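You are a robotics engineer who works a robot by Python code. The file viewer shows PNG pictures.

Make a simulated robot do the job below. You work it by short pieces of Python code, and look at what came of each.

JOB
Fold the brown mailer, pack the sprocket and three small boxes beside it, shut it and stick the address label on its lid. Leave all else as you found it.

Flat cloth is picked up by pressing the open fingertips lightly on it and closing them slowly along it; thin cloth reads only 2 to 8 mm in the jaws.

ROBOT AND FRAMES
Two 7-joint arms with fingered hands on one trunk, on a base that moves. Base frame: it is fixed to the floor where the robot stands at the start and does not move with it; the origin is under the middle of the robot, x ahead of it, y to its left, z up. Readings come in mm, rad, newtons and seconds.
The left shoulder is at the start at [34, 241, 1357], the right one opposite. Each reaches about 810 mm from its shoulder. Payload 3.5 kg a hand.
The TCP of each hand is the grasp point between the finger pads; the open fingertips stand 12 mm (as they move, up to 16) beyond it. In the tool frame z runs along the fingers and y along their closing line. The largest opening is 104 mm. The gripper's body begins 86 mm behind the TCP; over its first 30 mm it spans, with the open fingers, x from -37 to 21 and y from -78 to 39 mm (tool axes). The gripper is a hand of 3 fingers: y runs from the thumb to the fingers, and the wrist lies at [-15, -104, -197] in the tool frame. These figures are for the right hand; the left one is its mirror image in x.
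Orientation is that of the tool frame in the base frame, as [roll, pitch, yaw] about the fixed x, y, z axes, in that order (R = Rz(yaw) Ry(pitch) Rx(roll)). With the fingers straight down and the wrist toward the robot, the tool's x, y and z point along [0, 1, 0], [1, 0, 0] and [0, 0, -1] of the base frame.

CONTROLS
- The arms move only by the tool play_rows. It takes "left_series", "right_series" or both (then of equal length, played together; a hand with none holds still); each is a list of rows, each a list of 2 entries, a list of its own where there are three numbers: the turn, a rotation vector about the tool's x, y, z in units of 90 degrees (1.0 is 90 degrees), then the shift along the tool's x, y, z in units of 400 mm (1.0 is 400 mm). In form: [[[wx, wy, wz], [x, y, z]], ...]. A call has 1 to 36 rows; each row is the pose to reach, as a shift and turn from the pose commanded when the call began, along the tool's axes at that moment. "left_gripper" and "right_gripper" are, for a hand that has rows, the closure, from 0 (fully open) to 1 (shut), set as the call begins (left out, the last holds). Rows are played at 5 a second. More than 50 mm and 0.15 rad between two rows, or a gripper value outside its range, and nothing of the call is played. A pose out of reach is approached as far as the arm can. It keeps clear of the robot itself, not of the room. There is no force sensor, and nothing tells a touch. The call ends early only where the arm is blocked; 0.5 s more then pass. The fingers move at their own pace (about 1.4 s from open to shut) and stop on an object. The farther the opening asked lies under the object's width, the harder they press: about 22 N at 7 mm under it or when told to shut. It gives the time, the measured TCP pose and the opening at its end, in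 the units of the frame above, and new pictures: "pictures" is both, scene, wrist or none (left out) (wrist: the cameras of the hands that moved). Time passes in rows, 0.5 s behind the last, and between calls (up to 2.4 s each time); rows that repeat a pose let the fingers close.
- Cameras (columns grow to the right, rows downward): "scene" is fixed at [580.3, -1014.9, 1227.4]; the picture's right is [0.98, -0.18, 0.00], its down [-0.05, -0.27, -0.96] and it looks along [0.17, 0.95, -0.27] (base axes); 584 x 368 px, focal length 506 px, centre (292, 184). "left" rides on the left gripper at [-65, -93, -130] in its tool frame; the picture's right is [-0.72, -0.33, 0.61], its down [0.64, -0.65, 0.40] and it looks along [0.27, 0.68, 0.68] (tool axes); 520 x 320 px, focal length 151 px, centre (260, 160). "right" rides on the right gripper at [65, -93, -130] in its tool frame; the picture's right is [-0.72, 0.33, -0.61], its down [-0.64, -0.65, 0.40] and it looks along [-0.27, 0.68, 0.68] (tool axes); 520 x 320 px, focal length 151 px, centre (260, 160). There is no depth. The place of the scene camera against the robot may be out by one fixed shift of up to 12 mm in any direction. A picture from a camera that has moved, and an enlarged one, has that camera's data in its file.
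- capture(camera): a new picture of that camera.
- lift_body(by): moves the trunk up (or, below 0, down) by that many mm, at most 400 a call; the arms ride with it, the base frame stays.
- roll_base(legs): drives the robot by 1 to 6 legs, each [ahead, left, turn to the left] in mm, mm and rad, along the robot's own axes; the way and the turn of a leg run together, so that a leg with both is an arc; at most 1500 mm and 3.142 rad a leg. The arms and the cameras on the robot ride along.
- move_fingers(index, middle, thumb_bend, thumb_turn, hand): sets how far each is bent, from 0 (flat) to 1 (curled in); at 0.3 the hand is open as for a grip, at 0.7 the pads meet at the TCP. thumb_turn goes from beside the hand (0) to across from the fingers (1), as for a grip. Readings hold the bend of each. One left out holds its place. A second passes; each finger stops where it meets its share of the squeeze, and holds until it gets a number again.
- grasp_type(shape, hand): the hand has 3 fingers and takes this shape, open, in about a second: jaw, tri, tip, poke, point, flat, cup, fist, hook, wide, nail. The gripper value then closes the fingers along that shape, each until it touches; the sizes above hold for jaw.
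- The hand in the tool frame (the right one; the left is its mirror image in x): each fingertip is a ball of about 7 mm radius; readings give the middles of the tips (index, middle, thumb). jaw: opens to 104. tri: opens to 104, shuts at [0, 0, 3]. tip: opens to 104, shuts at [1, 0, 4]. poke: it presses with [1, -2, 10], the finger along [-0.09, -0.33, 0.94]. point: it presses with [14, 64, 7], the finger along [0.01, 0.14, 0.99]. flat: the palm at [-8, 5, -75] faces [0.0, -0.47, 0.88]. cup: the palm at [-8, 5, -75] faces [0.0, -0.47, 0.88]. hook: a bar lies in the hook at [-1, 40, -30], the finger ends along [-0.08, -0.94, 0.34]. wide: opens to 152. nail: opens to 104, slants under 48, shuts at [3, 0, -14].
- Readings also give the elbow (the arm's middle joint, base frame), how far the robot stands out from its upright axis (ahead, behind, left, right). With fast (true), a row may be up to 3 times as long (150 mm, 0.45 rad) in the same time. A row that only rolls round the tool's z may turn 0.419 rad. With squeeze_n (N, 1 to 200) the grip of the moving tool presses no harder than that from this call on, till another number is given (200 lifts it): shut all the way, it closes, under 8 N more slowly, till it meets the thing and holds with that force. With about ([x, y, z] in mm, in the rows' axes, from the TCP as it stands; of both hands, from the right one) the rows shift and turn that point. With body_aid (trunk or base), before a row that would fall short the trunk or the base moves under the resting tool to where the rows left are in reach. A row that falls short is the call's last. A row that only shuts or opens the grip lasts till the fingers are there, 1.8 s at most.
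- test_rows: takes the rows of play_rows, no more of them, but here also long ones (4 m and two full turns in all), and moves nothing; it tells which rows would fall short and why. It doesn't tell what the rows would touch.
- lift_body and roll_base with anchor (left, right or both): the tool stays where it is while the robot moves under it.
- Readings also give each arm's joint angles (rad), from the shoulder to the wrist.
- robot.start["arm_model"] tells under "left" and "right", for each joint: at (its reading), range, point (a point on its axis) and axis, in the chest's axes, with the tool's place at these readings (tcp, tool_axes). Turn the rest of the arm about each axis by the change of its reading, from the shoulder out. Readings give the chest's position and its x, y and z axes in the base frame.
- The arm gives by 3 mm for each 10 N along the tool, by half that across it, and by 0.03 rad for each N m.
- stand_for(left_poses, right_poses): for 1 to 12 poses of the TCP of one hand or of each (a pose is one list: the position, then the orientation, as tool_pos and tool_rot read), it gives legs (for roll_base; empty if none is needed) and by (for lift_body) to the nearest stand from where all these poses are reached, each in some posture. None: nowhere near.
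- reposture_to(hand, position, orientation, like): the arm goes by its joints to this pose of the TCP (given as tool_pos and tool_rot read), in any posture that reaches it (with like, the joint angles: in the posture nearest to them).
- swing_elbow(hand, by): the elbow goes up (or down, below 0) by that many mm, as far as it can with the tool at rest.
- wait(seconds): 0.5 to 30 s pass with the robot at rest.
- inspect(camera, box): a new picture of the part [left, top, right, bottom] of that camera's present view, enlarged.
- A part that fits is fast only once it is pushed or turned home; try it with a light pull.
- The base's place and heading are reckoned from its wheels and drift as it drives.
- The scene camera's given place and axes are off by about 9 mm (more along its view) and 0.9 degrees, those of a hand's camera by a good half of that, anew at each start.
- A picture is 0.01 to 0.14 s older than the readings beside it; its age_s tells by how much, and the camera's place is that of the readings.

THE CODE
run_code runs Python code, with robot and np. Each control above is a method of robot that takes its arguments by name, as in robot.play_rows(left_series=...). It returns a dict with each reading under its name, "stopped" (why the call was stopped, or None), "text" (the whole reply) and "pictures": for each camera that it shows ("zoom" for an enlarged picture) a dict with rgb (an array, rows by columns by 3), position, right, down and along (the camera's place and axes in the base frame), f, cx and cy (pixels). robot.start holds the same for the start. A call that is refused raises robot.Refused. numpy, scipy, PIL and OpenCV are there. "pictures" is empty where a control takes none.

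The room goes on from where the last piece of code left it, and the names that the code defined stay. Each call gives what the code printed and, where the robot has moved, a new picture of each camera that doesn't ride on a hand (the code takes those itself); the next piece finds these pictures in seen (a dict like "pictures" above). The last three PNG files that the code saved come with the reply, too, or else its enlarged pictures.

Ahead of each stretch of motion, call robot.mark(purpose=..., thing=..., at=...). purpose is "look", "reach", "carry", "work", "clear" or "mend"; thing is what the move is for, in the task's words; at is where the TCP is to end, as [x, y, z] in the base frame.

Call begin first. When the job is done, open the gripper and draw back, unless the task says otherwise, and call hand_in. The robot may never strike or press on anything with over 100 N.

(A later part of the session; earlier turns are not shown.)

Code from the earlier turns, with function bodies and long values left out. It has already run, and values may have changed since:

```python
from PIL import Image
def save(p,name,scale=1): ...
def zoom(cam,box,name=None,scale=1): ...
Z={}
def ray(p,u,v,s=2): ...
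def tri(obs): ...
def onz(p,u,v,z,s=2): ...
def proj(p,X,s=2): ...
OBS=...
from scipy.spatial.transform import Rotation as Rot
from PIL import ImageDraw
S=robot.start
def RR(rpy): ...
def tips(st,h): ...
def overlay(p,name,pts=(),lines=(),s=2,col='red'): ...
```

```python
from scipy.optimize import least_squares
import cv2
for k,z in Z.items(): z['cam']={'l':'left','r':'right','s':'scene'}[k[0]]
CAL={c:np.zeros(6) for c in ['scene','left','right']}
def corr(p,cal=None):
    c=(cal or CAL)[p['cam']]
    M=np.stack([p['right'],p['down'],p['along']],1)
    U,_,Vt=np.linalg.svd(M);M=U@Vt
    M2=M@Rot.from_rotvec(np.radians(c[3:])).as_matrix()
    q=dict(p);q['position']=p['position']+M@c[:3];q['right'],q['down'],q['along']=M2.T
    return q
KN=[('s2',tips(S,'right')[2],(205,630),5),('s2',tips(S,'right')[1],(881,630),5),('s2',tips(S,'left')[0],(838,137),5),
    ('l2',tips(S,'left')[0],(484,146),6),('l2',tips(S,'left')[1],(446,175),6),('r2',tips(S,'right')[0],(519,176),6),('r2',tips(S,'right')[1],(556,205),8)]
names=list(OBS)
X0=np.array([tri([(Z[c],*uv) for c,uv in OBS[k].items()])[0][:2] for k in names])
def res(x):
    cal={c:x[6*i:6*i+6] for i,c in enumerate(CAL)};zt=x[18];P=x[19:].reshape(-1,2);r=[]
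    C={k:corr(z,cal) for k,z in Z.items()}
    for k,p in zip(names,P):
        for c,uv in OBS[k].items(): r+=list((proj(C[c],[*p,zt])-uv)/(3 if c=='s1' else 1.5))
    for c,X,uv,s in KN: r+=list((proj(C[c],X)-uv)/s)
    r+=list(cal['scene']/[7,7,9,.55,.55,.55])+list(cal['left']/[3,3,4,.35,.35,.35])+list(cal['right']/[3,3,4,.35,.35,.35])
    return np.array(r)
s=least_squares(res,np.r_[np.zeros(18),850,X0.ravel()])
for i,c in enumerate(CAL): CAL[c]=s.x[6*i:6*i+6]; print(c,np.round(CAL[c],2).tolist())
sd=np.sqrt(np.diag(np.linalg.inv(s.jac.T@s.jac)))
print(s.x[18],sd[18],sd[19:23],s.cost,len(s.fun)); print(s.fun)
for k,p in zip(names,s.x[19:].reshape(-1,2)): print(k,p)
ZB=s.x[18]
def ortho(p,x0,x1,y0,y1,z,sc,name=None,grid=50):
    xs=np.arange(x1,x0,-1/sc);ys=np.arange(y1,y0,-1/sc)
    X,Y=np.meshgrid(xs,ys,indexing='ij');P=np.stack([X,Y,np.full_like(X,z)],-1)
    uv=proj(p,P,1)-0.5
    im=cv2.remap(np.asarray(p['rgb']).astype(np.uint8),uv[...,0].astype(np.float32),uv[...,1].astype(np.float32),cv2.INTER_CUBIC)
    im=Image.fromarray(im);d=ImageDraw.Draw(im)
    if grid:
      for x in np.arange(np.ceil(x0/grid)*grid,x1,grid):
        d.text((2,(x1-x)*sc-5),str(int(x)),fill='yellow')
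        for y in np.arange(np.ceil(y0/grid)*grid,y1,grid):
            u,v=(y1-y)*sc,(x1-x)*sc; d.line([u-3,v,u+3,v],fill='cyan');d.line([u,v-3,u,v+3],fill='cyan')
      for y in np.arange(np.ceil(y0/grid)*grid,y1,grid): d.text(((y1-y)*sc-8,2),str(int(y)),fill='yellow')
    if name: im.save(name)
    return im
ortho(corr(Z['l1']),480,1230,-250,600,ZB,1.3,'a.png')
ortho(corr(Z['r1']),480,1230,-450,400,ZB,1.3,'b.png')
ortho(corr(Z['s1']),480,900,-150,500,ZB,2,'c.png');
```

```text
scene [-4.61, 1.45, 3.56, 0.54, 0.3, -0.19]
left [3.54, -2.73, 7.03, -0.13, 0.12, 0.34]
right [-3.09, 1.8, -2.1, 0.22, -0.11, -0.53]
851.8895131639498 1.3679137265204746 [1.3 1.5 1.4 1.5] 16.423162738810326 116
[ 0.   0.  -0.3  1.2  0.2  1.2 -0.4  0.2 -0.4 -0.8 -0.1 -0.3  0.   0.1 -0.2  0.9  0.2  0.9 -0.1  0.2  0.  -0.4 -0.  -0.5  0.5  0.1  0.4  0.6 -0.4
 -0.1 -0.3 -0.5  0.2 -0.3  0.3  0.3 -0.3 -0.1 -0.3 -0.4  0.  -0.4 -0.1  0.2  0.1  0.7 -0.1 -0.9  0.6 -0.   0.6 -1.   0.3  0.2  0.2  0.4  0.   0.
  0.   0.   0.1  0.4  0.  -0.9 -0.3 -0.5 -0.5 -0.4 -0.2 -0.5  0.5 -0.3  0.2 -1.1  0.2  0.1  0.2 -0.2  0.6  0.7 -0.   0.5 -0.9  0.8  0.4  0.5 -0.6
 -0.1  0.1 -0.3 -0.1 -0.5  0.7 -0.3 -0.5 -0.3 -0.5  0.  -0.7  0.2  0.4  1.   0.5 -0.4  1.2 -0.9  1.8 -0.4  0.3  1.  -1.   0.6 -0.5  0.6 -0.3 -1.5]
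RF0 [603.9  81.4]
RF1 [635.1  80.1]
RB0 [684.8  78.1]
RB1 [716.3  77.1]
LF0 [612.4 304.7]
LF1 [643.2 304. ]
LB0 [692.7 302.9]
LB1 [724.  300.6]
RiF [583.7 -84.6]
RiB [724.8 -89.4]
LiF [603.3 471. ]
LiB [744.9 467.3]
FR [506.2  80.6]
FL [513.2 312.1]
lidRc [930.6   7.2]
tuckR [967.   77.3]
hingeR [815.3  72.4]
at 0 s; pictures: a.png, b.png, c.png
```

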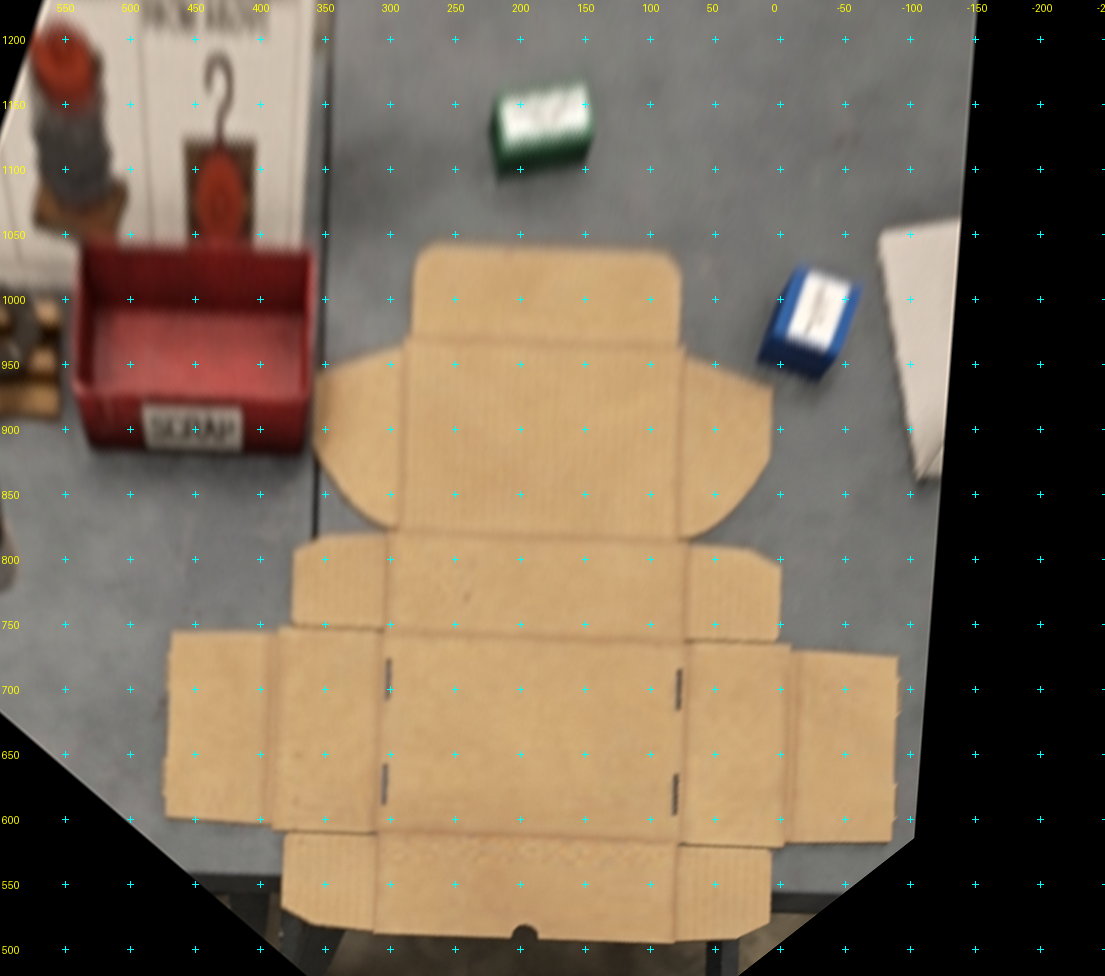

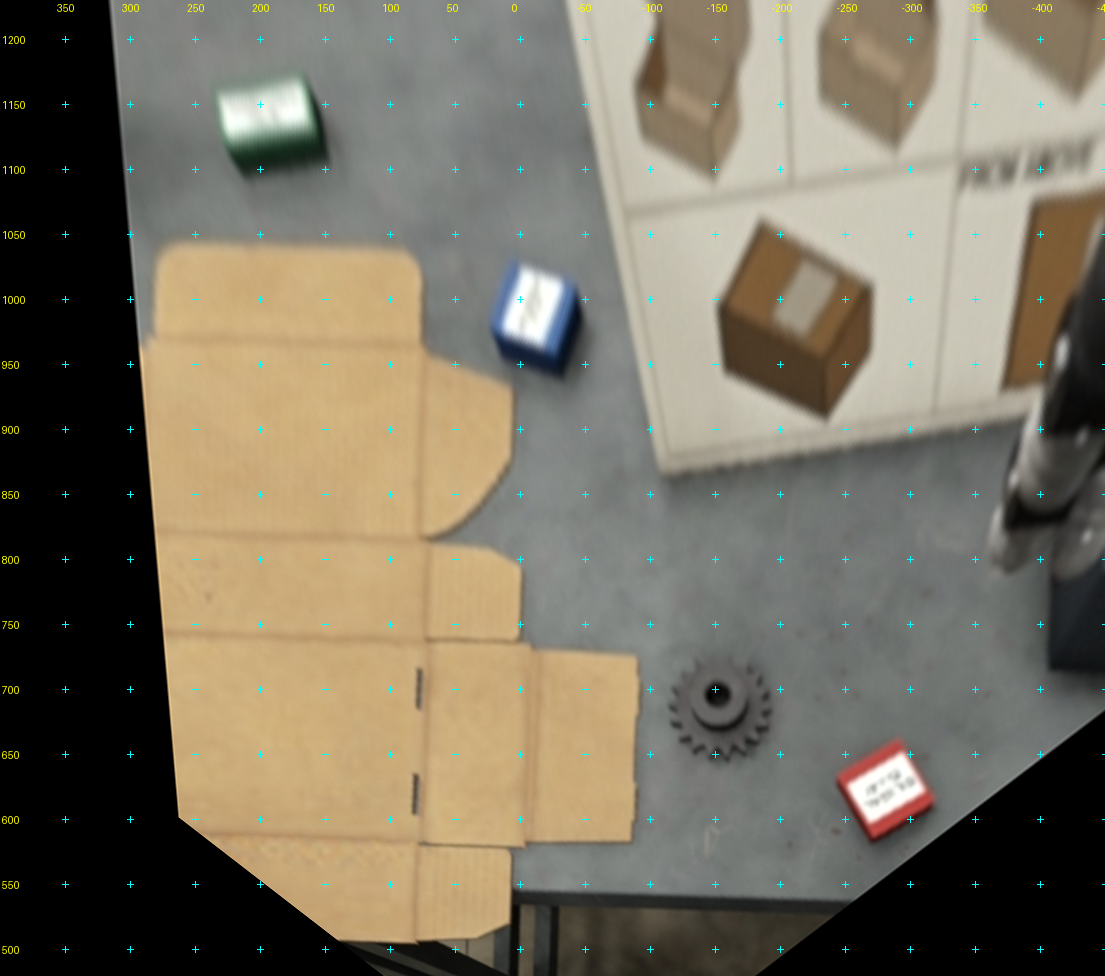

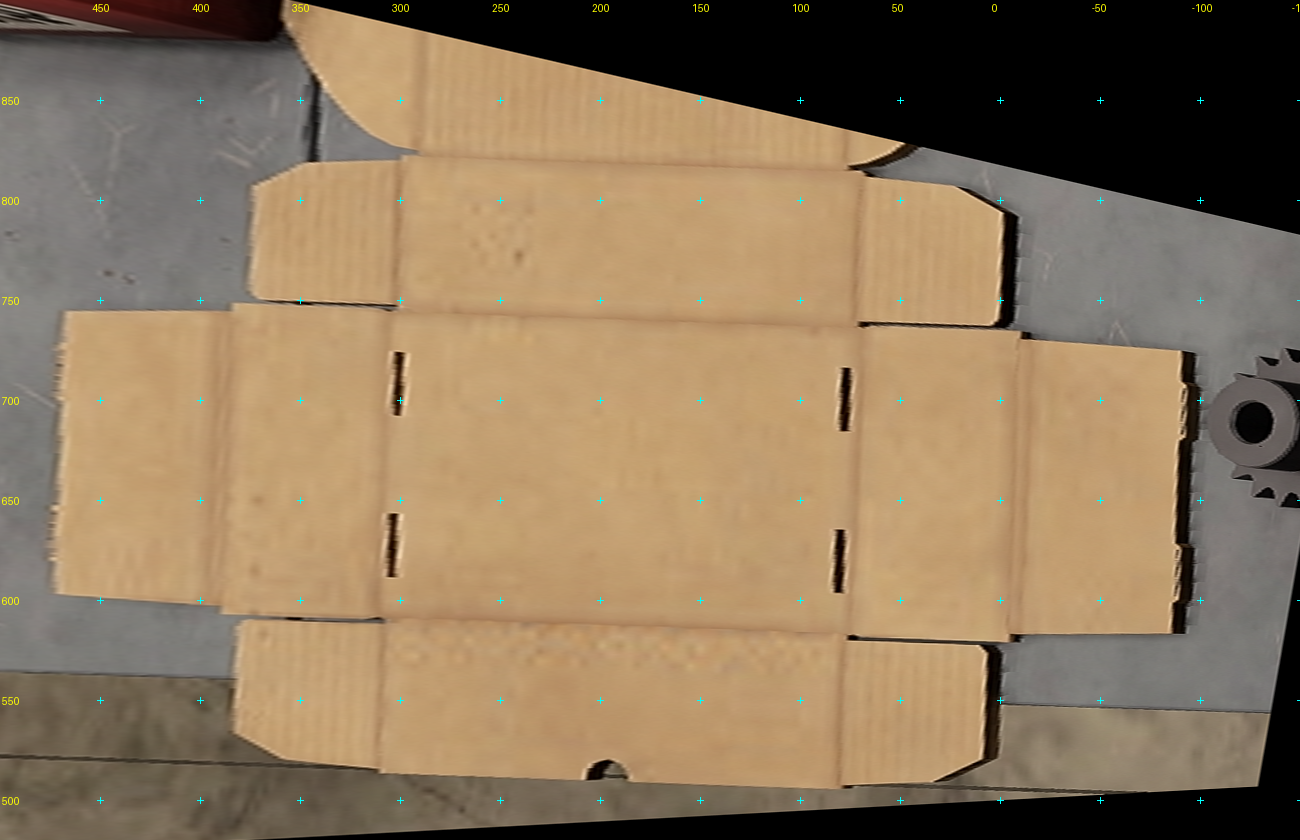

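```python
R0=np.array([[0,1,0],[1,0,0],[0,0,-1.]]).T
def ori(yaw=0,lean=0,roll=0):
    # yaw about vertical; lean tips tool z toward the fingers' side (+y tool); roll about tool y
    return Rot.from_euler('z',yaw,degrees=True).as_matrix()@R0@Rot.from_euler('y',roll,degrees=True).as_matrix()@Rot.from_euler('x',-lean,degrees=True).as_matrix()
def rpy(R): return Rot.from_matrix(R).as_euler('xyz').tolist()
print(ori(0,30)[:,2]*100,ori(90,30)[:,2]*100,ori(90,0,20)[:,2]*100)
for nm,kw in [('green L lean0',dict(left_poses=[[1120,185,862]+rpy(ori(0,0))])),('green L lean25',dict(left_poses=[[1120,185,862]+rpy(ori(0,25))])),
 ('green R',dict(right_poses=[[1120,185,862]+rpy(ori(10,10))])),('blue',dict(right_poses=[[975,-12,862]+rpy(ori(0,0))])),
 ('work',dict(left_poses=[[664,190,862]+rpy(ori(-90,0)),[664,470,862]+rpy(ori(-90,35))],right_poses=[[664,190,862]+rpy(ori(90,0)),[664,-90,862]+rpy(ori(90,35)),[530,150,862]+rpy(ori(0,60)),[780,0,862]+rpy(ori(90,35))]))]:
    r=robot.stand_for(**kw); print(nm,r['text'] if r else r)
Z['l3']=zoom('left',[280,0,400,80],'a.png',2)
Z['r3']=zoom('right',[0,60,320,320],'b.png',2)
Z['l4']=zoom('left',[200,100,520,320],'c.png',2)
```

```text
[ 50.    0.  -86.6] [  0.   50.  -86.6] [-34.2   0.  -94. ]
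green L lean0 legs: [[375.0, 0.0, 0.0], [0.0, 0.0, -0.524]]
by: -200.0
green L lean25 legs: [[375.0, 0.0, 0.0], [0.0, 0.0, -0.262]]
by: -200.0
green R legs: [[375.0, 75.0, 0.0], [0.0, 0.0, 1.047]]
by: -100.0
blue legs: [[300.0, 75.0, 0.0], [0.0, 0.0, 0.262]]
by: -200.0
work legs: [[300.0, 300.0, 0.0], [0.0, 0.0, 0.262]]
by: -200.0
at 0 s; pictures: scene, a.png, b.png, c.png
```

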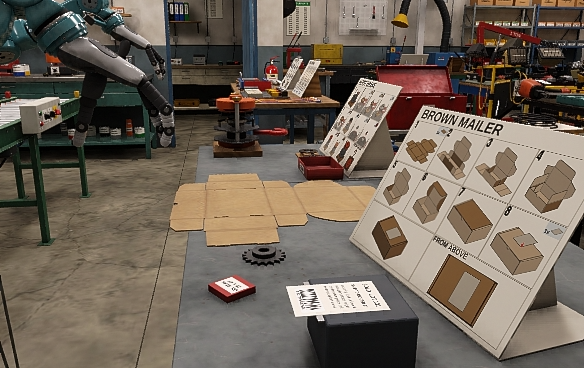

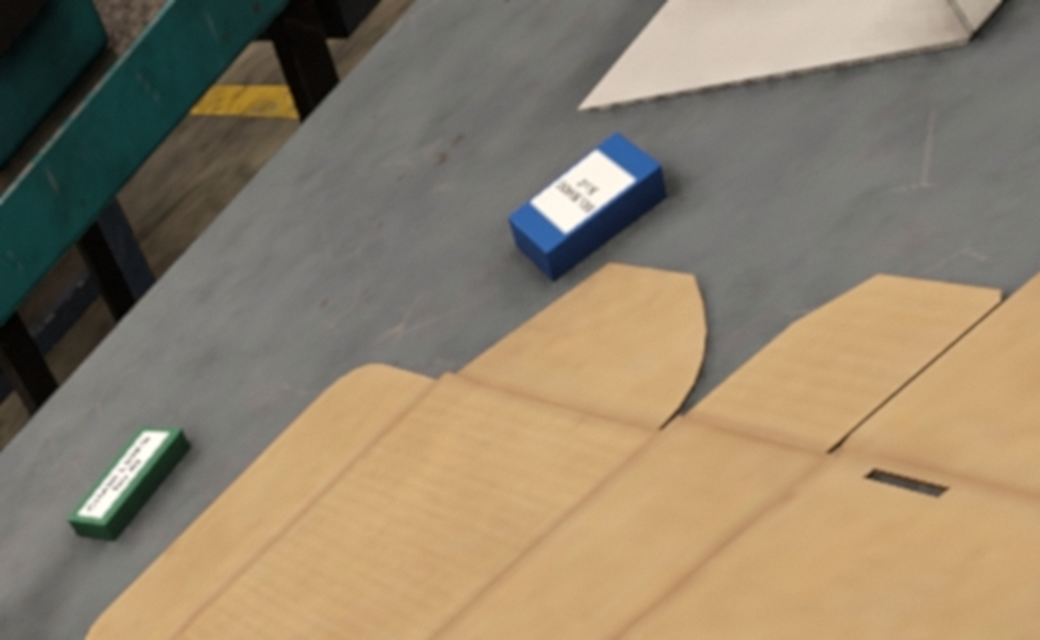

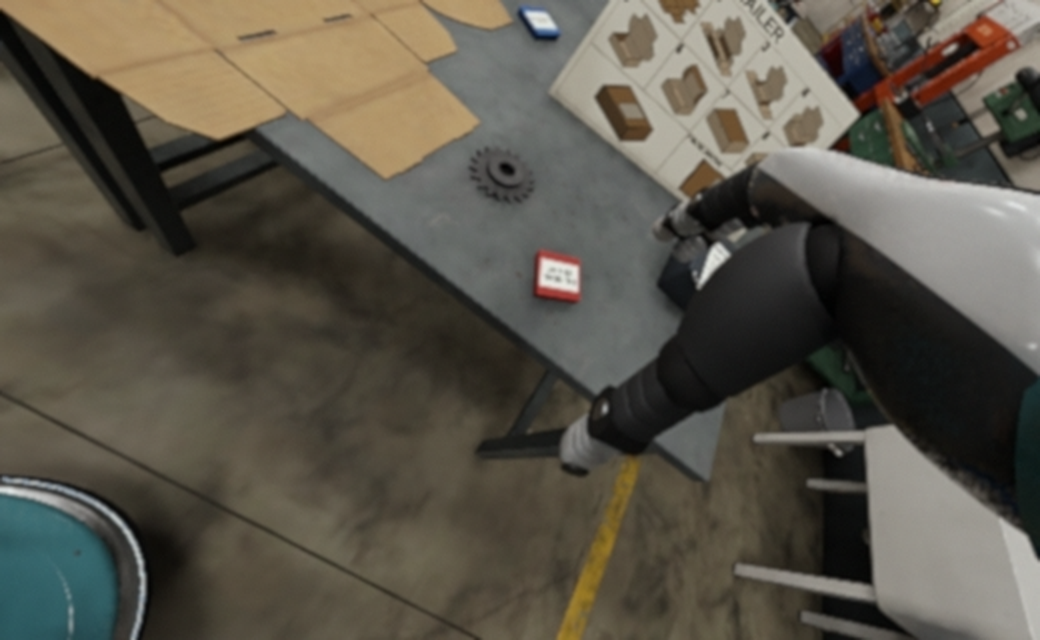

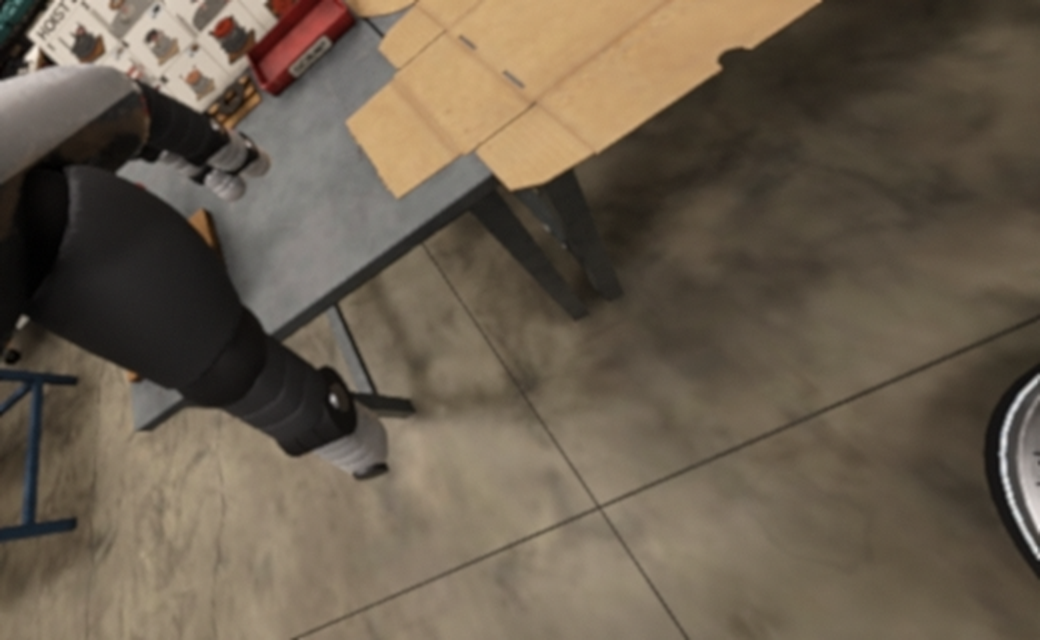

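```python
Z['r3']['cam']='right';Z['l3']['cam']='left';Z['l4']['cam']='left'
for uv in [(178,255),(195,247),(140,229),(482,457)]: print('leg r',onz(corr(Z['r3']),*uv,0))
for uv in [(610,299),(622,294),(578,320),(412,412)]: print('leg l',onz(corr(Z['l4']),*uv,0))
for uv in [(0,478),(80,492),(125,525),(147,580),(135,635)]: print('base',onz(corr(Z['r3']),*uv,150),onz(corr(Z['r3']),*uv,250))
AM=S['arm_model']
def fk(h,q):
    m=AM[h];R=np.eye(3);t=np.zeros(3);P=[];A=[]
    for i in range(7):
        a=np.array(m['axis'][i]);a=a/np.linalg.norm(a);p=np.array(m['point'][i])
        P.append(R@p+t);A.append(R@a)
        Ri=Rot.from_rotvec(a*(q[i]-m['at'][i])).as_matrix()
        t=R@(p-Ri@p)+t;R=R@Ri
    return R@np.array(m['tcp'])+t,R@np.array(m['tool_axes']).T,np.array(P),np.array(A)
def ik(h,p,R,q0,chest,it=60,mid=0.02):
    cp,cR=chest;pt=cR.T@(np.array(p)-cp);Rt=cR.T@R
    lo,hi=np.array(AM[h]['range']).T;q=np.array(q0,float)
    for _ in range(it):
        x,Rx,P,A=fk(h,q)
        e=np.r_[(pt-x)/300,Rot.from_matrix(Rt@Rx.T).as_rotvec()]
        J=np.vstack([np.cross(A,x-P).T/300,A.T])
        Jp=J.T@np.linalg.inv(J@J.T+1e-3*np.eye(6))
        c=(q-(lo+hi)/2)/((hi-lo)/2)
        dq=Jp@e-(np.eye(7)-Jp@J)@(c**5)*0.2
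        q=np.clip(q+np.clip(dq,-.3,.3),lo+.02,hi-.02)
    x,Rx,P,A=fk(h,q)
    return q,np.linalg.norm(pt-x),np.degrees(np.linalg.norm(Rot.from_matrix(Rt@Rx.T).as_rotvec())),P@cR.T+cp
cR0=np.array(S['chest axes']).T
def chest_at(bx,by,dz,yaw=0):
    Rz=Rot.from_euler('z',yaw,degrees=True).as_matrix()
    return np.array([bx,by,1358+dz])+Rz@[18,0,0],Rz@cR0
poses={'right':[([664,190,862],ori(90,0)),([664,-90,862],ori(90,35)),([530,150,862],ori(0,60)),([780,0,862],ori(90,35)),([790,80,905],ori(90,0,20)),([620,-285,862],ori(30,0)),([975,-12,862],ori(60,10))],
'left':[([664,190,862],ori(-90,0)),([664,470,862],ori(-90,35)),([1120,185,862],ori(-10,25))]}
for st in [(200,190,-100),(250,190,-100),(250,190,-200),(300,190,-150),(375,190,-200)]:
    print(st)
    for h in poses:
        for p,R in poses[h]:
            q,e,a,P=ik(h,p,R,AM[h]['at'],chest_at(*st))
            print('  ',h,p,round(e),round(a),np.round(q,1),'elbow',P[3].round())
```

```text
leg r [589.1 304.8   0. ]
leg r [620. 302.   0.]
leg r [593.3 390.5   0. ]
leg r [ 558.4 -554.     0. ]
leg l [586.7 333.6   0. ]
leg l [582.6 307.4   0. ]
leg l [584.8 417.7   0. ]
leg l [606.2 895.4   0. ]
base [214.8  95.3 150. ] [229.6  67.  250. ]
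base [232.1  11.7 150. ] [245.3  -8.8 250. ]
base [219.  -68.3 150. ] [233.4 -81.4 250. ]
base [ 176.8 -150.2  150. ] [ 195.1 -155.7  250. ]
base [ 125.5 -193.2  150. ] [ 148.5 -194.7  250. ]
(200, 190, -100)
   right [664, 190, 862] 0 0 [ 0.9  0.3 -1.1  1.3  1.3 -1.1 -0.9] elbow [ 474. -105. 1076.]
   right [664, -90, 862] 0 0 [ 0.8  0.5 -0.4  0.4  1.8 -1.8 -2. ] elbow [ 451. -184. 1088.]
   right [530, 150, 862] 0 0 [-0.5  0.  -0.7  1.7  0.8  0.8 -1. ] elbow [115. -36. 981.]
   right [780, 0, 862] 87 18 [ 1.3  0.2 -0.4  0.1  1.4 -1.8 -2.1] elbow [ 526. -103. 1178.]
   right [790, 80, 905] 54 23 [ 1.4 -0.1 -0.8  0.1  1.1 -1.5 -1.5] elbow [ 534.   -4. 1209.]
   right [620, -285, 862] 0 0 [ 0.   0.9  0.1  1.5  1.4 -1.  -0.8] elbow [ 263. -296. 1082.]
   right [975, -12, 862] 525 78 [-1.1  2.5  1.6  0.1  2.4 -1.9 -2.7] elbow [ 482. -196. 1361.]
   left [664, 190, 862] 0 0 [ 0.9  0.3 -1.   1.3  1.3 -1.1 -0.9] elbow [ 472.  482. 1071.]
   left [664, 470, 862] 0 0 [ 0.8  0.5 -0.4  0.4  1.8 -1.8 -2.1] elbow [ 451.  564. 1088.]
   left [1120, 185, 862] 259 50 [ 1.4 -0.1 -1.5  0.4 -1.8 -0.2  2.5] elbow [ 527.  378. 1185.]
(250, 190, -100)
   right [664, 190, 862] 0 0 [ 0.8  0.4 -1.1  1.5  1.2 -1.1 -0.7] elbow [ 502. -131. 1059.]
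   right [664, -90, 862] 0 0 [ 0.5  0.7 -0.3  0.9  2.  -1.6 -1.8] elbow [ 420. -227. 1049.]
   right [530, 150, 862] 0 0 [-0.5  0.1 -0.7  1.7  0.8  0.9 -1. ] elbow [139. -52. 993.]
   right [780, 0, 862] 51 15 [ 0.8  0.4 -0.3  0.4  1.7 -1.6 -1.8] elbow [ 511. -156. 1081.]
   right [790, 80, 905] 38 2 [ 1.2  0.2 -0.9  0.5  1.5 -1.6 -1.3] elbow [ 568.  -75. 1143.]
   right [620, -285, 862] 0 0 [-0.2  0.9  0.3  1.6  1.4 -1.1 -0.8] elbow [ 264. -291. 1074.]
   right [975, -12, 862] 78 19 [ 1.3  0.2 -0.6  0.1  1.4 -1.  -1.7] elbow [ 579.  -88. 1182.]
   left [664, 190, 862] 0 0 [ 0.8  0.3 -1.   1.5  1.2 -1.2 -0.7] elbow [ 497.  507. 1052.]
   left [664, 470, 862] 0 0 [ 0.5  0.7 -0.3  0.9  2.  -1.6 -1.8] elbow [ 420.  607. 1049.]
   left [1120, 185, 862] 268 23 [ 1.  -0.3  1.1  0.1 -2.  -0.4  1.1] elbow [ 537.  362. 1099.]
(250, 190, -200)
   right [664, 190, 862] 0 0 [ 1.   0.4 -1.2  1.7  1.4 -1.2 -0.5] elbow [ 536. -151. 1015.]
   right [664, -90, 862] 0 0 [ 0.5  0.8 -0.3  1.3  2.1 -1.6 -1.5] elbow [ 401. -262.  972.]
   right [530, 150, 862] 0 0 [-0.7  0.1 -0.8  2.1  0.9  0.7 -1.3] elbow [105. -54. 916.]
   right [780, 0, 862] 0 0 [ 0.9  0.4 -0.4  0.7  1.9 -1.6 -1.6] elbow [ 519. -166. 1000.]
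   right [790, 80, 905] 7 0 [ 1.4  0.1 -0.9  0.4  1.6 -1.7 -1.2] elbow [ 586.  -58. 1103.]
   right [620, -285, 862] 0 0 [-0.3  1.   0.5  1.8  1.4 -1.2 -0.6] elbow [ 263. -316. 1014.]
   right [975, -12, 862] 50 15 [ 1.3  0.3 -0.9  0.4  1.6 -1.1 -1.5] elbow [ 576. -115. 1089.]
   left [664, 190, 862] 0 0 [ 1.   0.4 -1.1  1.7  1.4 -1.2 -0.5] elbow [ 535.  529. 1012.]
   left [664, 470, 862] 0 0 [ 0.5  0.8 -0.3  1.3  2.1 -1.6 -1.5] elbow [401. 642. 972.]
   left [1120, 185, 862] 135 7 [ 1.4 -0.2 -1.2  0.2  0.8 -0.3  0.3] elbow [ 577.  352. 1112.]
(300, 190, -150)
   right [664, 190, 862] 0 0 [ 0.9  0.5 -1.1  1.8  1.2 -1.2 -0.4] elbow [ 551. -160. 1022.]
   right [664, -90, 862] 0 0 [ 0.2  0.8 -0.2  1.4  2.1 -1.6 -1.6] elbow [ 403. -264. 1002.]
   right [530, 150, 862] 0 0 [-0.6  0.2 -0.9  1.9  0.8  1.  -1.2] elbow [162. -85. 963.]
   right [780, 0, 862] 0 0 [ 0.7  0.5 -0.4  1.   1.9 -1.5 -1.6] elbow [ 519. -186. 1005.]
   right [790, 80, 905] 0 0 [ 1.2  0.3 -1.1  0.9  1.8 -1.5 -1. ] elbow [ 611. -126. 1101.]
   right [620, -285, 862] 0 0 [-0.4  0.8  0.6  1.9  1.3 -1.3 -0.7] elbow [ 270. -278. 1020.]
   right [975, -12, 862] 194 22 [ 1.   0.4 -0.7  0.4  1.4 -1.1 -1.1] elbow [ 579. -164. 1064.]
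   left [664, 190, 862] 0 0 [ 0.8  0.4 -1.1  1.8  1.2 -1.2 -0.4] elbow [ 547.  537. 1016.]
   left [664, 470, 862] 0 0 [ 0.2  0.8 -0.2  1.4  2.1 -1.6 -1.6] elbow [ 403.  644. 1002.]
   left [1120, 185, 862] 260 41 [ 1.  -0.  -1.2  0.4  0.2 -0.4  0.2] elbow [ 586.  398. 1036.]
(375, 190, -200)
   right [664, 190, 862] 0 0 [ 0.9  0.5 -1.2  2.2  1.1 -1.2 -0.1] elbow [ 630. -182.  992.]
   right [664, -90, 862] 0 0 [-0.2  0.9  0.2  1.8  2.1 -1.5 -1.5] elbow [ 399. -286.  968.]
   right [530, 150, 862] 0 0 [-0.6  0.4 -1.2  2.   0.9  1.3 -1.4] elbow [ 241. -132.  922.]
   right [780, 0, 862] 0 0 [ 0.4  0.7 -0.3  1.6  2.  -1.4 -1.4] elbow [ 519. -237.  943.]
   right [790, 80, 905] 0 0 [ 1.2  0.6 -1.1  1.5  1.9 -1.5 -0.7] elbow [ 656. -200. 1056.]
   right [620, -285, 862] 0 0 [-0.6  0.7  1.   2.1  1.4 -1.5 -0.7] elbow [ 291. -253.  968.]
   right [975, -12, 862] 0 0 [ 1.   0.5 -0.6  1.1  1.4 -1.2 -0.9] elbow [ 644. -181. 1012.]
   left [664, 190, 862] 0 0 [ 0.9  0.5 -1.2  2.2  1.1 -1.2 -0.1] elbow [630. 562. 992.]
   left [664, 470, 862] 0 0 [-0.2  0.9  0.2  1.8  2.1 -1.5 -1.5] elbow [399. 666. 967.]
   left [1120, 185, 862] 18 2 [ 1.3 -0.3 -1.6  0.1  0.6 -0.3  0.9] elbow [ 681.  315. 1075.]
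at 0 s; pictures: none, as the robot has not moved
```

```python
def ik(h,p,R,q0,chest,it=80):
    cp,cR=chest;pt=cR.T@(np.array(p)-cp);Rt=cR.T@R
    lo,hi=np.array(AM[h]['range']).T;q0=np.clip(np.array(q0,float),lo+.03,hi-.03)
    def f(q):
        x,Rx,P,A=fk(h,q);c=(q-(lo+hi)/2)/((hi-lo)/2)
        return np.r_[(pt-x)/1.,Rot.from_matrix(Rt@Rx.T).as_rotvec()*200,c**3*1.0,(q-q0)*0.1]
    q=least_squares(f,q0,bounds=(lo+.02,hi-.02),max_nfev=it).x
    x,Rx,P,A=fk(h,q)
    return q,np.linalg.norm(pt-x),np.degrees(np.linalg.norm(Rot.from_matrix(Rt@Rx.T).as_rotvec())),P@cR.T+cp
BOX=dict(c=np.array([664,190.5,852.]),yaw=-2.0)
def RB(): return Rot.from_euler('z',BOX['yaw'],degrees=True).as_matrix()
def B(u,v,z): return BOX['c']+RB()@np.array([u,v,z],float)
def Binv(X): return (np.asarray(X)-BOX['c'])@RB()
def bo(yaw=0,lean=0,roll=0): return ori(yaw+BOX['yaw'],lean,roll)
TH=np.array([0,-33,3.])
def at(pt,R,off): return np.asarray(pt)-R@np.asarray(off,float),R
poses=[at(B(-135,-80,-12),bo(50,55),TH),at(B(-65,-80,58),bo(60,30),TH),at(B(-25,-110,40),bo(90,20),TH),at(B(115,-200,5),bo(80,20),TH),at(B(115,-200,5),bo(80,50),TH),
 at(B(125,-115,55),bo(90,0,0),[0,0,0]),at(B(20,-115,55),bo(90,0,-25),[0,0,0]),at(B(0,-292,5),bo(90,20),TH),at(B(0,-292,5),bo(90,50),TH),at(B(0,-130,130),bo(90,20),TH),at(B(0,-112,30),bo(90,0),[0,0,0]),at(B(0,-45,8),bo(90,0),[0,0,0]),at(B(0,-45,8),bo(60,0),[0,0,0])]
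for st in [(260,190,-130),(290,190,-130),(290,190,-180),(320,190,-130)]:
    print(st);q=AM['right']['at']
    for p,R in poses:
        q,e,a,P=ik('right',p,R,q,chest_at(*st,-2))
        print('  ',p.round(),round(e),round(a),np.round(q,1),'elbow',P[3].round(),'wrist',P[5].round())
```

```text
(260, 190, -130)
   [537. 128. 869.] 0 0 [-0.2  0.8 -0.9  2.1  0.8  0.4 -0.4] elbow [ 256. -259. 1009.] wrist [400. -47. 896.]
   [611. 136. 929.] 0 0 [ 0.3  0.8 -0.8  2.3  0.7 -0.6  0. ] elbow [ 360. -258. 1016.] wrist [ 523.  -33. 1048.]
   [636. 111. 906.] 0 0 [ 0.6  0.7 -0.8  1.9  1.6 -1.  -0.9] elbow [ 432. -234. 1031.] wrist [ 646.  -55. 1056.]
   [778.  16. 871.] 0 0 [ 0.8  0.5 -0.6  1.1  1.7 -1.2 -1.3] elbow [ 483. -192. 1041.] wrist [ 759. -149. 1021.]
   [776.   5. 884.] 0 0 [ 0.7  0.3 -0.2  0.7  1.9 -1.5 -1.8] elbow [ 487. -153. 1021.] wrist [ 745. -211.  931.]
   [785.  71. 907.] 0 0 [ 1.1  0.4 -1.1  1.1  1.6 -1.3 -1.1] elbow [ 546. -159. 1107.] wrist [ 796.  -34. 1104.]
   [680.  75. 907.] 0 0 [ 0.8  0.8 -1.1  2.1  1.  -0.9 -0.6] elbow [ 450. -258. 1073.] wrist [ 607.  -27. 1092.]
   [655. -71. 871.] 0 0 [ 0.5  0.9 -0.5  1.5  1.9 -1.3 -1.5] elbow [ 389. -278. 1053.] wrist [ 664. -237. 1021.]
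   [654. -82. 884.] 0 0 [ 0.4  0.7 -0.3  1.   2.2 -1.7 -1.8] elbow [ 403. -234. 1013.] wrist [ 662. -301.  931.]
   [661.  91. 996.] 0 0 [ 0.8  0.8 -0.8  1.9  1.8 -1.1 -0.8] elbow [ 462. -249. 1075.] wrist [ 670.  -75. 1146.]
   [660.  79. 882.] 0 0 [ 0.9  0.7 -1.2  1.8  1.5 -1.1 -0.7] elbow [ 484. -234. 1084.] wrist [ 672.  -26. 1079.]
   [662. 146. 860.] 0 0 [ 0.9  0.5 -1.2  1.7  1.4 -1.  -0.6] elbow [ 508. -185. 1065.] wrist [ 674.   41. 1057.]
   [662. 146. 860.] 0 0 [ 0.8  0.6 -1.2  1.9  0.8 -1.   0.2] elbow [ 486. -197. 1048.] wrist [ 620.   49. 1057.]
(290, 190, -130)
   [537. 128. 869.] 0 0 [-0.2  0.9 -1.   2.1  0.8  0.5 -0.6] elbow [ 279. -268. 1019.] wrist [400. -47. 896.]
   [611. 136. 929.] 0 0 [ 0.2  0.8 -0.8  2.4  0.6 -0.6  0.1] elbow [ 368. -263. 1016.] wrist [ 523.  -33. 1048.]
   [636. 111. 906.] 0 0 [ 0.6  0.8 -0.8  2.   1.6 -1.  -0.9] elbow [ 446. -250. 1036.] wrist [ 646.  -55. 1056.]
   [778.  16. 871.] 0 0 [ 0.7  0.6 -0.6  1.3  1.7 -1.2 -1.2] elbow [ 486. -213. 1032.] wrist [ 759. -149. 1021.]
   [776.   5. 884.] 0 0 [ 0.5  0.4 -0.2  0.9  2.  -1.5 -1.7] elbow [ 476. -168.  996.] wrist [ 745. -211.  931.]
   [785.  71. 907.] 0 0 [ 1.1  0.5 -1.1  1.3  1.6 -1.2 -1. ] elbow [ 560. -184. 1099.] wrist [ 796.  -34. 1104.]
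   [680.  75. 907.] 0 0 [ 0.8  0.9 -1.1  2.2  0.9 -0.9 -0.5] elbow [ 465. -268. 1072.] wrist [ 607.  -27. 1092.]
   [655. -71. 871.] 0 0 [ 0.4  1.  -0.5  1.6  2.  -1.2 -1.5] elbow [ 393. -294. 1061.] wrist [ 664. -237. 1021.]
   [654. -82. 884.] 0 0 [ 0.3  0.7 -0.2  1.2  2.2 -1.7 -1.8] elbow [ 399. -244. 1007.] wrist [ 662. -301.  931.]
   [661.  91. 996.] 0 0 [ 0.8  0.8 -0.8  2.   1.7 -1.1 -0.7] elbow [ 474. -262. 1073.] wrist [ 670.  -75. 1146.]
   [660.  79. 882.] 0 0 [ 0.9  0.8 -1.2  1.9  1.4 -1.1 -0.6] elbow [ 500. -247. 1082.] wrist [ 672.  -26. 1079.]
   [662. 146. 860.] 0 0 [ 0.9  0.6 -1.3  1.8  1.3 -1.  -0.5] elbow [ 527. -197. 1061.] wrist [ 674.   41. 1057.]
   [662. 146. 860.] 0 0 [ 0.8  0.6 -1.2  2.   0.8 -1.1  0.2] elbow [ 505. -206. 1044.] wrist [ 620.   49. 1057.]
(290, 190, -180)
   [537. 128. 869.] 0 0 [-0.2  1.  -1.   2.3  1.1  0.4 -0.8] elbow [ 283. -284.  987.] wrist [400. -47. 896.]
   [611. 136. 929.] 0 0 [ 0.3  0.8 -0.7  2.5  0.7 -0.7  0.2] elbow [ 388. -266.  975.] wrist [ 523.  -33. 1048.]
   [636. 111. 906.] 0 0 [ 0.7  0.8 -0.8  2.1  1.6 -1.  -0.7] elbow [ 460. -258. 1005.] wrist [ 646.  -55. 1056.]
   [778.  16. 871.] 0 0 [ 0.7  0.7 -0.7  1.4  1.7 -1.2 -1.1] elbow [ 491. -230. 1002.] wrist [ 759. -149. 1021.]
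   [776.   5. 884.] 0 0 [ 0.5  0.4 -0.2  1.2  2.  -1.4 -1.5] elbow [ 467. -183.  947.] wrist [ 745. -211.  931.]
   [785.  71. 907.] 0 0 [ 1.2  0.5 -1.1  1.4  1.7 -1.3 -0.9] elbow [ 568. -194. 1078.] wrist [ 796.  -34. 1104.]
   [680.  75. 907.] 0 0 [ 0.9  0.9 -1.1  2.3  1.  -1.  -0.4] elbow [ 484. -276. 1058.] wrist [ 607.  -27. 1092.]
   [655. -71. 871.] 0 0 [ 0.4  1.  -0.5  1.7  2.  -1.3 -1.4] elbow [ 394. -308. 1033.] wrist [ 664. -237. 1021.]
   [654. -82. 884.] 0 0 [ 0.3  0.7 -0.1  1.3  2.3 -1.6 -1.6] elbow [ 388. -256.  964.] wrist [ 662. -301.  931.]
   [661.  91. 996.] 0 0 [ 0.9  0.8 -0.8  2.   1.8 -1.1 -0.6] elbow [ 490. -266. 1048.] wrist [ 670.  -75. 1146.]
   [660.  79. 882.] 0 0 [ 1.   0.8 -1.2  2.   1.5 -1.1 -0.5] elbow [ 512. -256. 1063.] wrist [ 672.  -26. 1079.]
   [662. 146. 860.] 0 0 [ 1.   0.6 -1.3  1.9  1.4 -1.1 -0.4] elbow [ 543. -206. 1043.] wrist [ 674.   41. 1057.]
   [662. 146. 860.] 0 0 [ 1.   0.6 -1.3  2.1  0.9 -1.1  0.4] elbow [ 530. -215. 1033.] wrist [ 620.   49. 1057.]
(320, 190, -130)
   [537. 128. 869.] 0 0 [-0.2  0.9 -1.1  2.1  0.9  0.6 -0.7] elbow [ 308. -276. 1028.] wrist [400. -47. 896.]
   [611. 136. 929.] 0 0 [ 0.1  0.9 -0.8  2.5  0.5 -0.6  0.1] elbow [ 379. -271. 1020.] wrist [ 523.  -33. 1048.]
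   [636. 111. 906.] 0 0 [ 0.5  0.8 -0.9  2.1  1.6 -0.9 -0.8] elbow [ 460. -264. 1042.] wrist [ 646.  -55. 1056.]
   [778.  16. 871.] 0 0 [ 0.6  0.7 -0.6  1.5  1.7 -1.1 -1.2] elbow [ 491. -230. 1027.] wrist [ 759. -149. 1021.]
   [776.   5. 884.] 0 0 [ 0.4  0.4 -0.2  1.1  2.  -1.4 -1.7] elbow [ 472. -178.  981.] wrist [ 745. -211.  931.]
   [785.  71. 907.] 0 0 [ 1.   0.6 -1.1  1.5  1.6 -1.2 -0.9] elbow [ 575. -204. 1094.] wrist [ 796.  -34. 1104.]
   [680.  75. 907.] 0 0 [ 0.7  0.9 -1.1  2.3  0.9 -1.  -0.5] elbow [ 481. -276. 1071.] wrist [ 607.  -27. 1092.]
   [655. -71. 871.] 0 0 [ 0.2  1.  -0.4  1.7  2.  -1.2 -1.5] elbow [ 396. -304. 1066.] wrist [ 664. -237. 1021.]
   [654. -82. 884.] 0 0 [ 0.2  0.7 -0.1  1.3  2.3 -1.6 -1.8] elbow [ 396. -251. 1004.] wrist [ 662. -301.  931.]
   [661.  91. 996.] 0 0 [ 0.7  0.9 -0.7  2.1  1.7 -1.1 -0.7] elbow [ 486. -274. 1073.] wrist [ 670.  -75. 1146.]
   [660.  79. 882.] 0 0 [ 0.9  0.8 -1.2  2.   1.4 -1.  -0.5] elbow [ 516. -259. 1081.] wrist [ 672.  -26. 1079.]
   [662. 146. 860.] 0 0 [ 0.9  0.6 -1.3  1.9  1.2 -1.  -0.4] elbow [ 545. -208. 1056.] wrist [ 674.   41. 1057.]
   [662. 146. 860.] 0 0 [ 0.8  0.6 -1.3  2.1  0.7 -1.1  0.3] elbow [ 523. -213. 1038.] wrist [ 620.   49. 1057.]
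at 0 s; pictures: none, as the robot has not moved
```

```python
from scipy.spatial.transform import Slerp
sc=dict(S['pictures']['scene']);sc['cam']='scene';sc=corr(sc)
for uv in [(213,157),(263,156),(250,104),(285,130)]: print(onz(sc,*uv,849,1))
o,d=ray(sc,236,97,1);print('brake top',o+d*(830-o[1])/d[1])
print('board', onz(sc,350,241,849,1),onz(sc,499,359,849,1))
rr=dict(robot.capture(camera='right')['pictures']['right']);rr['cam']='right';rr=corr(rr)
print('board top-left',tri([(sc,848,211),(rr,556,37)]))
ST=dict(S);CMD={}
def meas(h,st=None):
    st=st or ST
    return np.array(st[h+'_tool_pos'],float),RR(st[h+'_tool_rot'])
def sync(*hs):
    for h in hs or ('left','right'): CMD[h]=meas(h)
sync()
def upd(r):
    ST.update({k:v for k,v in r.items() if k not in('pictures',)})
    if r.get('stopped'): print('STOPPED:',r['stopped'])
    return r
def ang(Ra,Rb): return np.linalg.norm(Rot.from_matrix(Ra.T@Rb).as_rotvec())
def dense(wps,n=12):
    out=[wps[0]]
    for (p0,Ra),(p1,Rb) in zip(wps[:-1],wps[1:]):
        rv=Rot.from_matrix(Ra.T@Rb).as_rotvec()
        m=max(1,int(max(np.linalg.norm(p1-p0)/1.0,np.linalg.norm(rv)/0.004)))
        for t in np.arange(1,m+1)/m: out.append((p0+(p1-p0)*t,Ra@Rot.from_rotvec(rv*t).as_matrix()))
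    return out
def path(start,wps,v=40,w=0.13,n=None,round_=0,ease=True):
    """rows from start through wps; v mm and w rad a row at most; round_ smooths corners (samples)"""
    D=dense([start]+[(np.array(p,float),R) for p,R in wps])
    P=np.array([d[0] for d in D]);Q=Rot.from_matrix([d[1] for d in D]).as_quat()
    for i in range(1,len(Q)):
        if Q[i]@Q[i-1]<0: Q[i]*=-1
    if round_ and len(P)>3:
        k=min(round_,len(P)-1)
        def sm(A):
            E=np.vstack([2*A[0]-A[k:0:-1],A,2*A[-1]-A[-2:-k-2:-1]]);ker=np.hanning(2*k+3)[1:-1];ker/=ker.sum()
            return np.stack([np.convolve(E[:,j],ker,'valid') for j in range(A.shape[1])],1)
        P=sm(P);Q=sm(Q)
    Rs=Rot.from_quat(Q)
    ds=np.maximum(np.linalg.norm(np.diff(P,axis=0),axis=1)/v,(Rs[:-1].inv()*Rs[1:]).magnitude()/w)+1e-9
    s=np.r_[0,np.cumsum(ds)];L=s[-1]
    N=n or int(np.ceil(L+(1.0 if ease and L>2 else 0)))
    wt=np.ones(N)
    if ease and N>3: wt[0]=wt[-1]=0.5
    t=np.clip(np.cumsum(wt)/wt.sum()*L,0,L)
    Rm=Slerp(s,Rs)(t).as_matrix()
    return [(np.array([np.interp(x,s,P[:,j]) for j in range(3)]),R) for x,R in zip(t,Rm)]
def rows(h,ps):
    p0,Ra=CMD[h]
    return [[(Rot.from_matrix(Ra.T@R).as_rotvec()/(np.pi/2)).tolist(),((Ra.T@(p-p0))/400).tolist()] for p,R in ps]
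def test(left=None,right=None):
    kw={}
    for h,ps in(('left',left),('right',right)):
        if ps:
            if len(ps)>36: ps=[ps[int(i)] for i in np.linspace(0,len(ps)-1,36)]
            kw[h+'_series']=rows(h,ps)
    if len(kw)==2:
        n=max(map(len,kw.values()))
        for k in kw: kw[k]+= [kw[k][-1]]*(n-len(kw[k]))
    print(robot.test_rows(**kw)['text'])
def state():
    for h in('left','right'):
        p,R=meas(h);print(h,'box',Binv(p),'err',p-CMD[h][0],'rot %.1f'%np.degrees(ang(R,CMD[h][1])),'open',ST[h+'_opening'],'tips',Binv(tips(ST,h)).round(1).tolist())
def go(left=None,right=None,lg=None,rg=None,quiet=False,**kw):
    n=max(len(left or[]),len(right or[]));H={h:list(ps)+[ps[-1]]*(n-len(ps)) for h,ps in(('left',left),('right',right)) if ps}
    k=int(np.ceil(n/36));sz=int(np.ceil(n/k))
    for i in range(0,n,sz):
        a=dict(kw)
        for h,ps in H.items(): a[h+'_series']=rows(h,ps[i:i+sz])
        if i==0:
            if lg is not None:a['left_gripper']=lg
            if rg is not None:a['right_gripper']=rg
        r=upd(robot.play_rows(**a))
        if r.get('stopped'):
            sync(*H);print(r['text']);break
        for h,ps in H.items(): CMD[h]=ps[i:i+sz][-1]
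    if not quiet: state()
    return r
def cap(c):
    p=dict(robot.capture(camera=c)['pictures'][c]);p['cam']=c;return p
def zm(c,box):
    p=dict(robot.inspect(camera=c,box=[int(b) for b in box])['pictures']['zoom']);p['cam']=c;return p
def mark(purpose,thing,p): robot.mark(purpose=purpose,thing=thing,at=[float(round(x,1)) for x in p])
```

```text
[623.9 739.8 849. ]
[798.4 727.9 849. ]
[ 926.1 2383.2  849. ]
[ 972.8 1280.1  849. ]
brake top [ 716.   830.  1046.9]
board [ 865.6 -103.2  849. ] [ 933.4 -516.8  849. ]
board top-left (array([1011. ,  -86.2, 1115.9]), [1.5, 1.5])
at 0 s; pictures: none, as the robot has not moved
```

```python
mark('reach','brown mailer',[727,-85,1097])
r=upd(robot.roll_base(legs=[[258,191,0.0]]));sync();print(r['text'])
P1={c:cap(c) for c in('left','right','scene')}
save(P1['left'],'a.png',2);save(P1['right'],'b.png',2)
```

```text
clock: 2.7
left_tool_pos: [672.2, 684.6, 1142.3]
left_tool_rot: [3.141, 0.002, 1.582]
left_opening: 103.7
left_shape: jaw
left_bend: [0.3, 0.3, 0.3, 0.97]
left_fingertips: [[-6.1, 57.1, 3.1], [10.8, 58.7, 4.4], [0.7, -59.2, 1.7]]
left_joint angles: [0.033, 1.103, 0.34, 1.908, 1.094, -1.374, 0.157]
left_elbow: [312.3, 713.4, 1231.9]
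right_tool_pos: [730.9, -72.3, 1099.0]
right_tool_rot: [3.14, 0.0, 1.583]
right_opening: 103.6
right_shape: jaw
right_bend: [0.3, 0.3, 0.3, 0.97]
right_fingertips: [[6.3, 58.1, 3.6], [-11.5, 58.8, 3.1], [0.3, -59.0, 2.3]]
right_joint angles: [0.436, 0.456, -0.126, 2.087, 0.41, -1.744, 0.326]
right_elbow: [427.0, -171.4, 1118.7]
trunk travel left (down, up): [-452.0, 302.0]
robot x, y, heading: [256.8, 198.9, 0.011]
stands out: [546.0, 240.0, 581.0, 438.0]
chest position: [270.7, 197.2, 1359.0]
chest axes: [[0.9992, 0.0125, -0.0377], [-0.0125, 0.9999, 0.0002], [0.0377, 0.0002, 0.9993]]
at 3 s; pictures: scene, a.png, b.png
```

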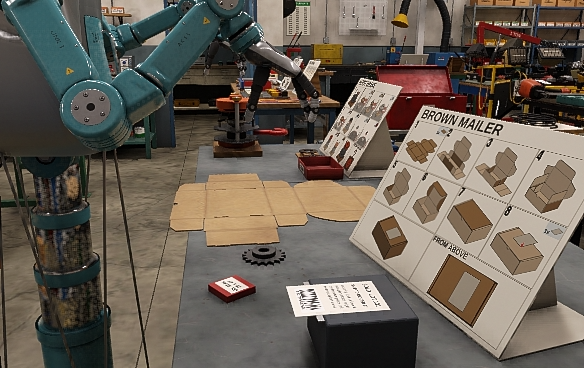

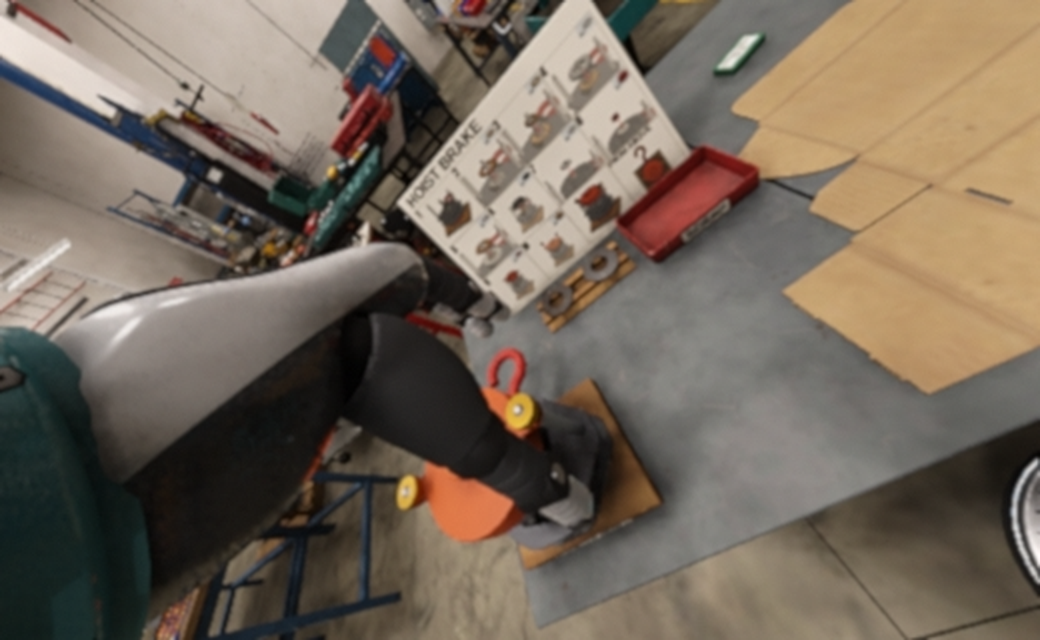

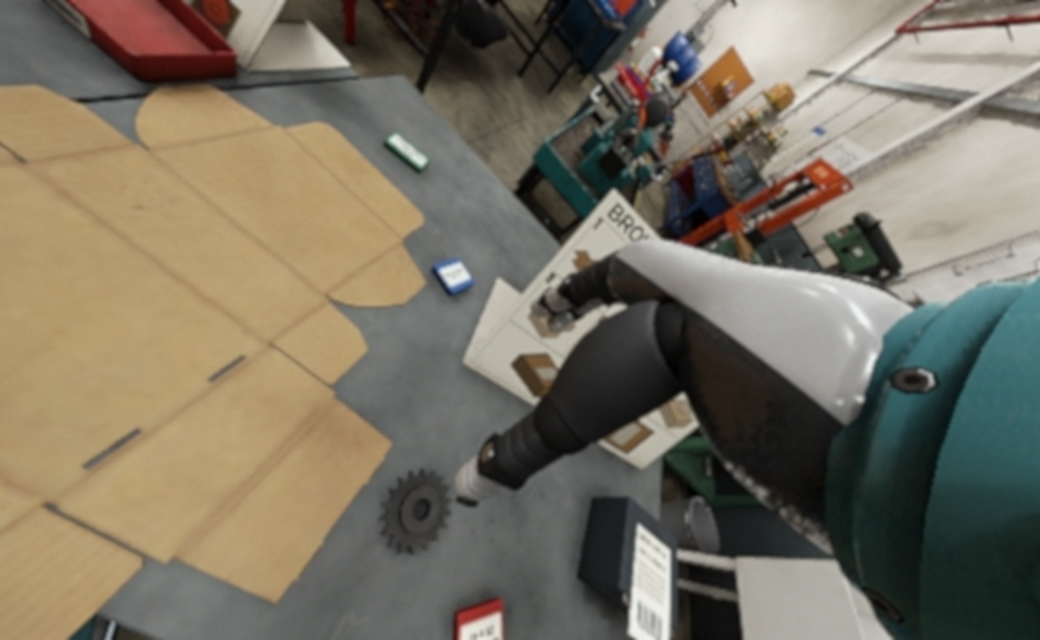

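```python
SZ={'scene':(584,368),'left':(520,320),'right':(520,320)}
def hires(c,box=None,k=4):
    W,H=SZ[c];box=box or[0,0,W,H];l,t,r_,b=[int(x) for x in box];l=max(l,0);t=max(t,0);r_=min(r_,W);b=min(b,H)
    base=cap(c);tw,th=W//k,H//k
    out=np.zeros(((b-t)*k,(r_-l)*k,3),np.uint8);F=base['f']*k;cx=(base['cx']-l)*k;cy=(base['cy']-t)*k
    for y in range(t,b,th-2):
        for x in range(l,r_,tw-2):
            x0=min(x,W-tw);y0=min(y,H-th)
            z=zm(c,[x0,y0,x0+tw,y0+th]);s=F/z['f']
            M=np.array([[s,0,(0.5-z['cx'])*s+cx-0.5],[0,s,(0.5-z['cy'])*s+cy-0.5]])
            im=np.asarray(z['rgb']).astype(np.uint8)
            w=cv2.warpAffine(im,M,out.shape[1::-1],flags=cv2.INTER_CUBIC,borderMode=cv2.BORDER_REPLICATE)
            m=cv2.warpAffine(np.ones(im.shape[:2],np.uint8),M,out.shape[1::-1],flags=cv2.INTER_NEAREST)>0
            out[m]=w[m]
    p=dict(base);p.update(rgb=out,f=F,cx=cx,cy=cy);return p
import time;t0=time.time()
H1={'left':hires('left',[200,0,520,280],4),'right':hires('right',[0,0,360,320],4),'scene':hires('scene',[160,160,430,330],5)}
print(time.time()-t0)
ortho(corr(H1['left']),480,1180,-50,600,ZB,1.5,'a.png')
ortho(corr(H1['right']),520,1180,-520,400,ZB,1.5,'b.png');
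```

```text
15.49076771736145
at 3 s; pictures: a.png, b.png
```

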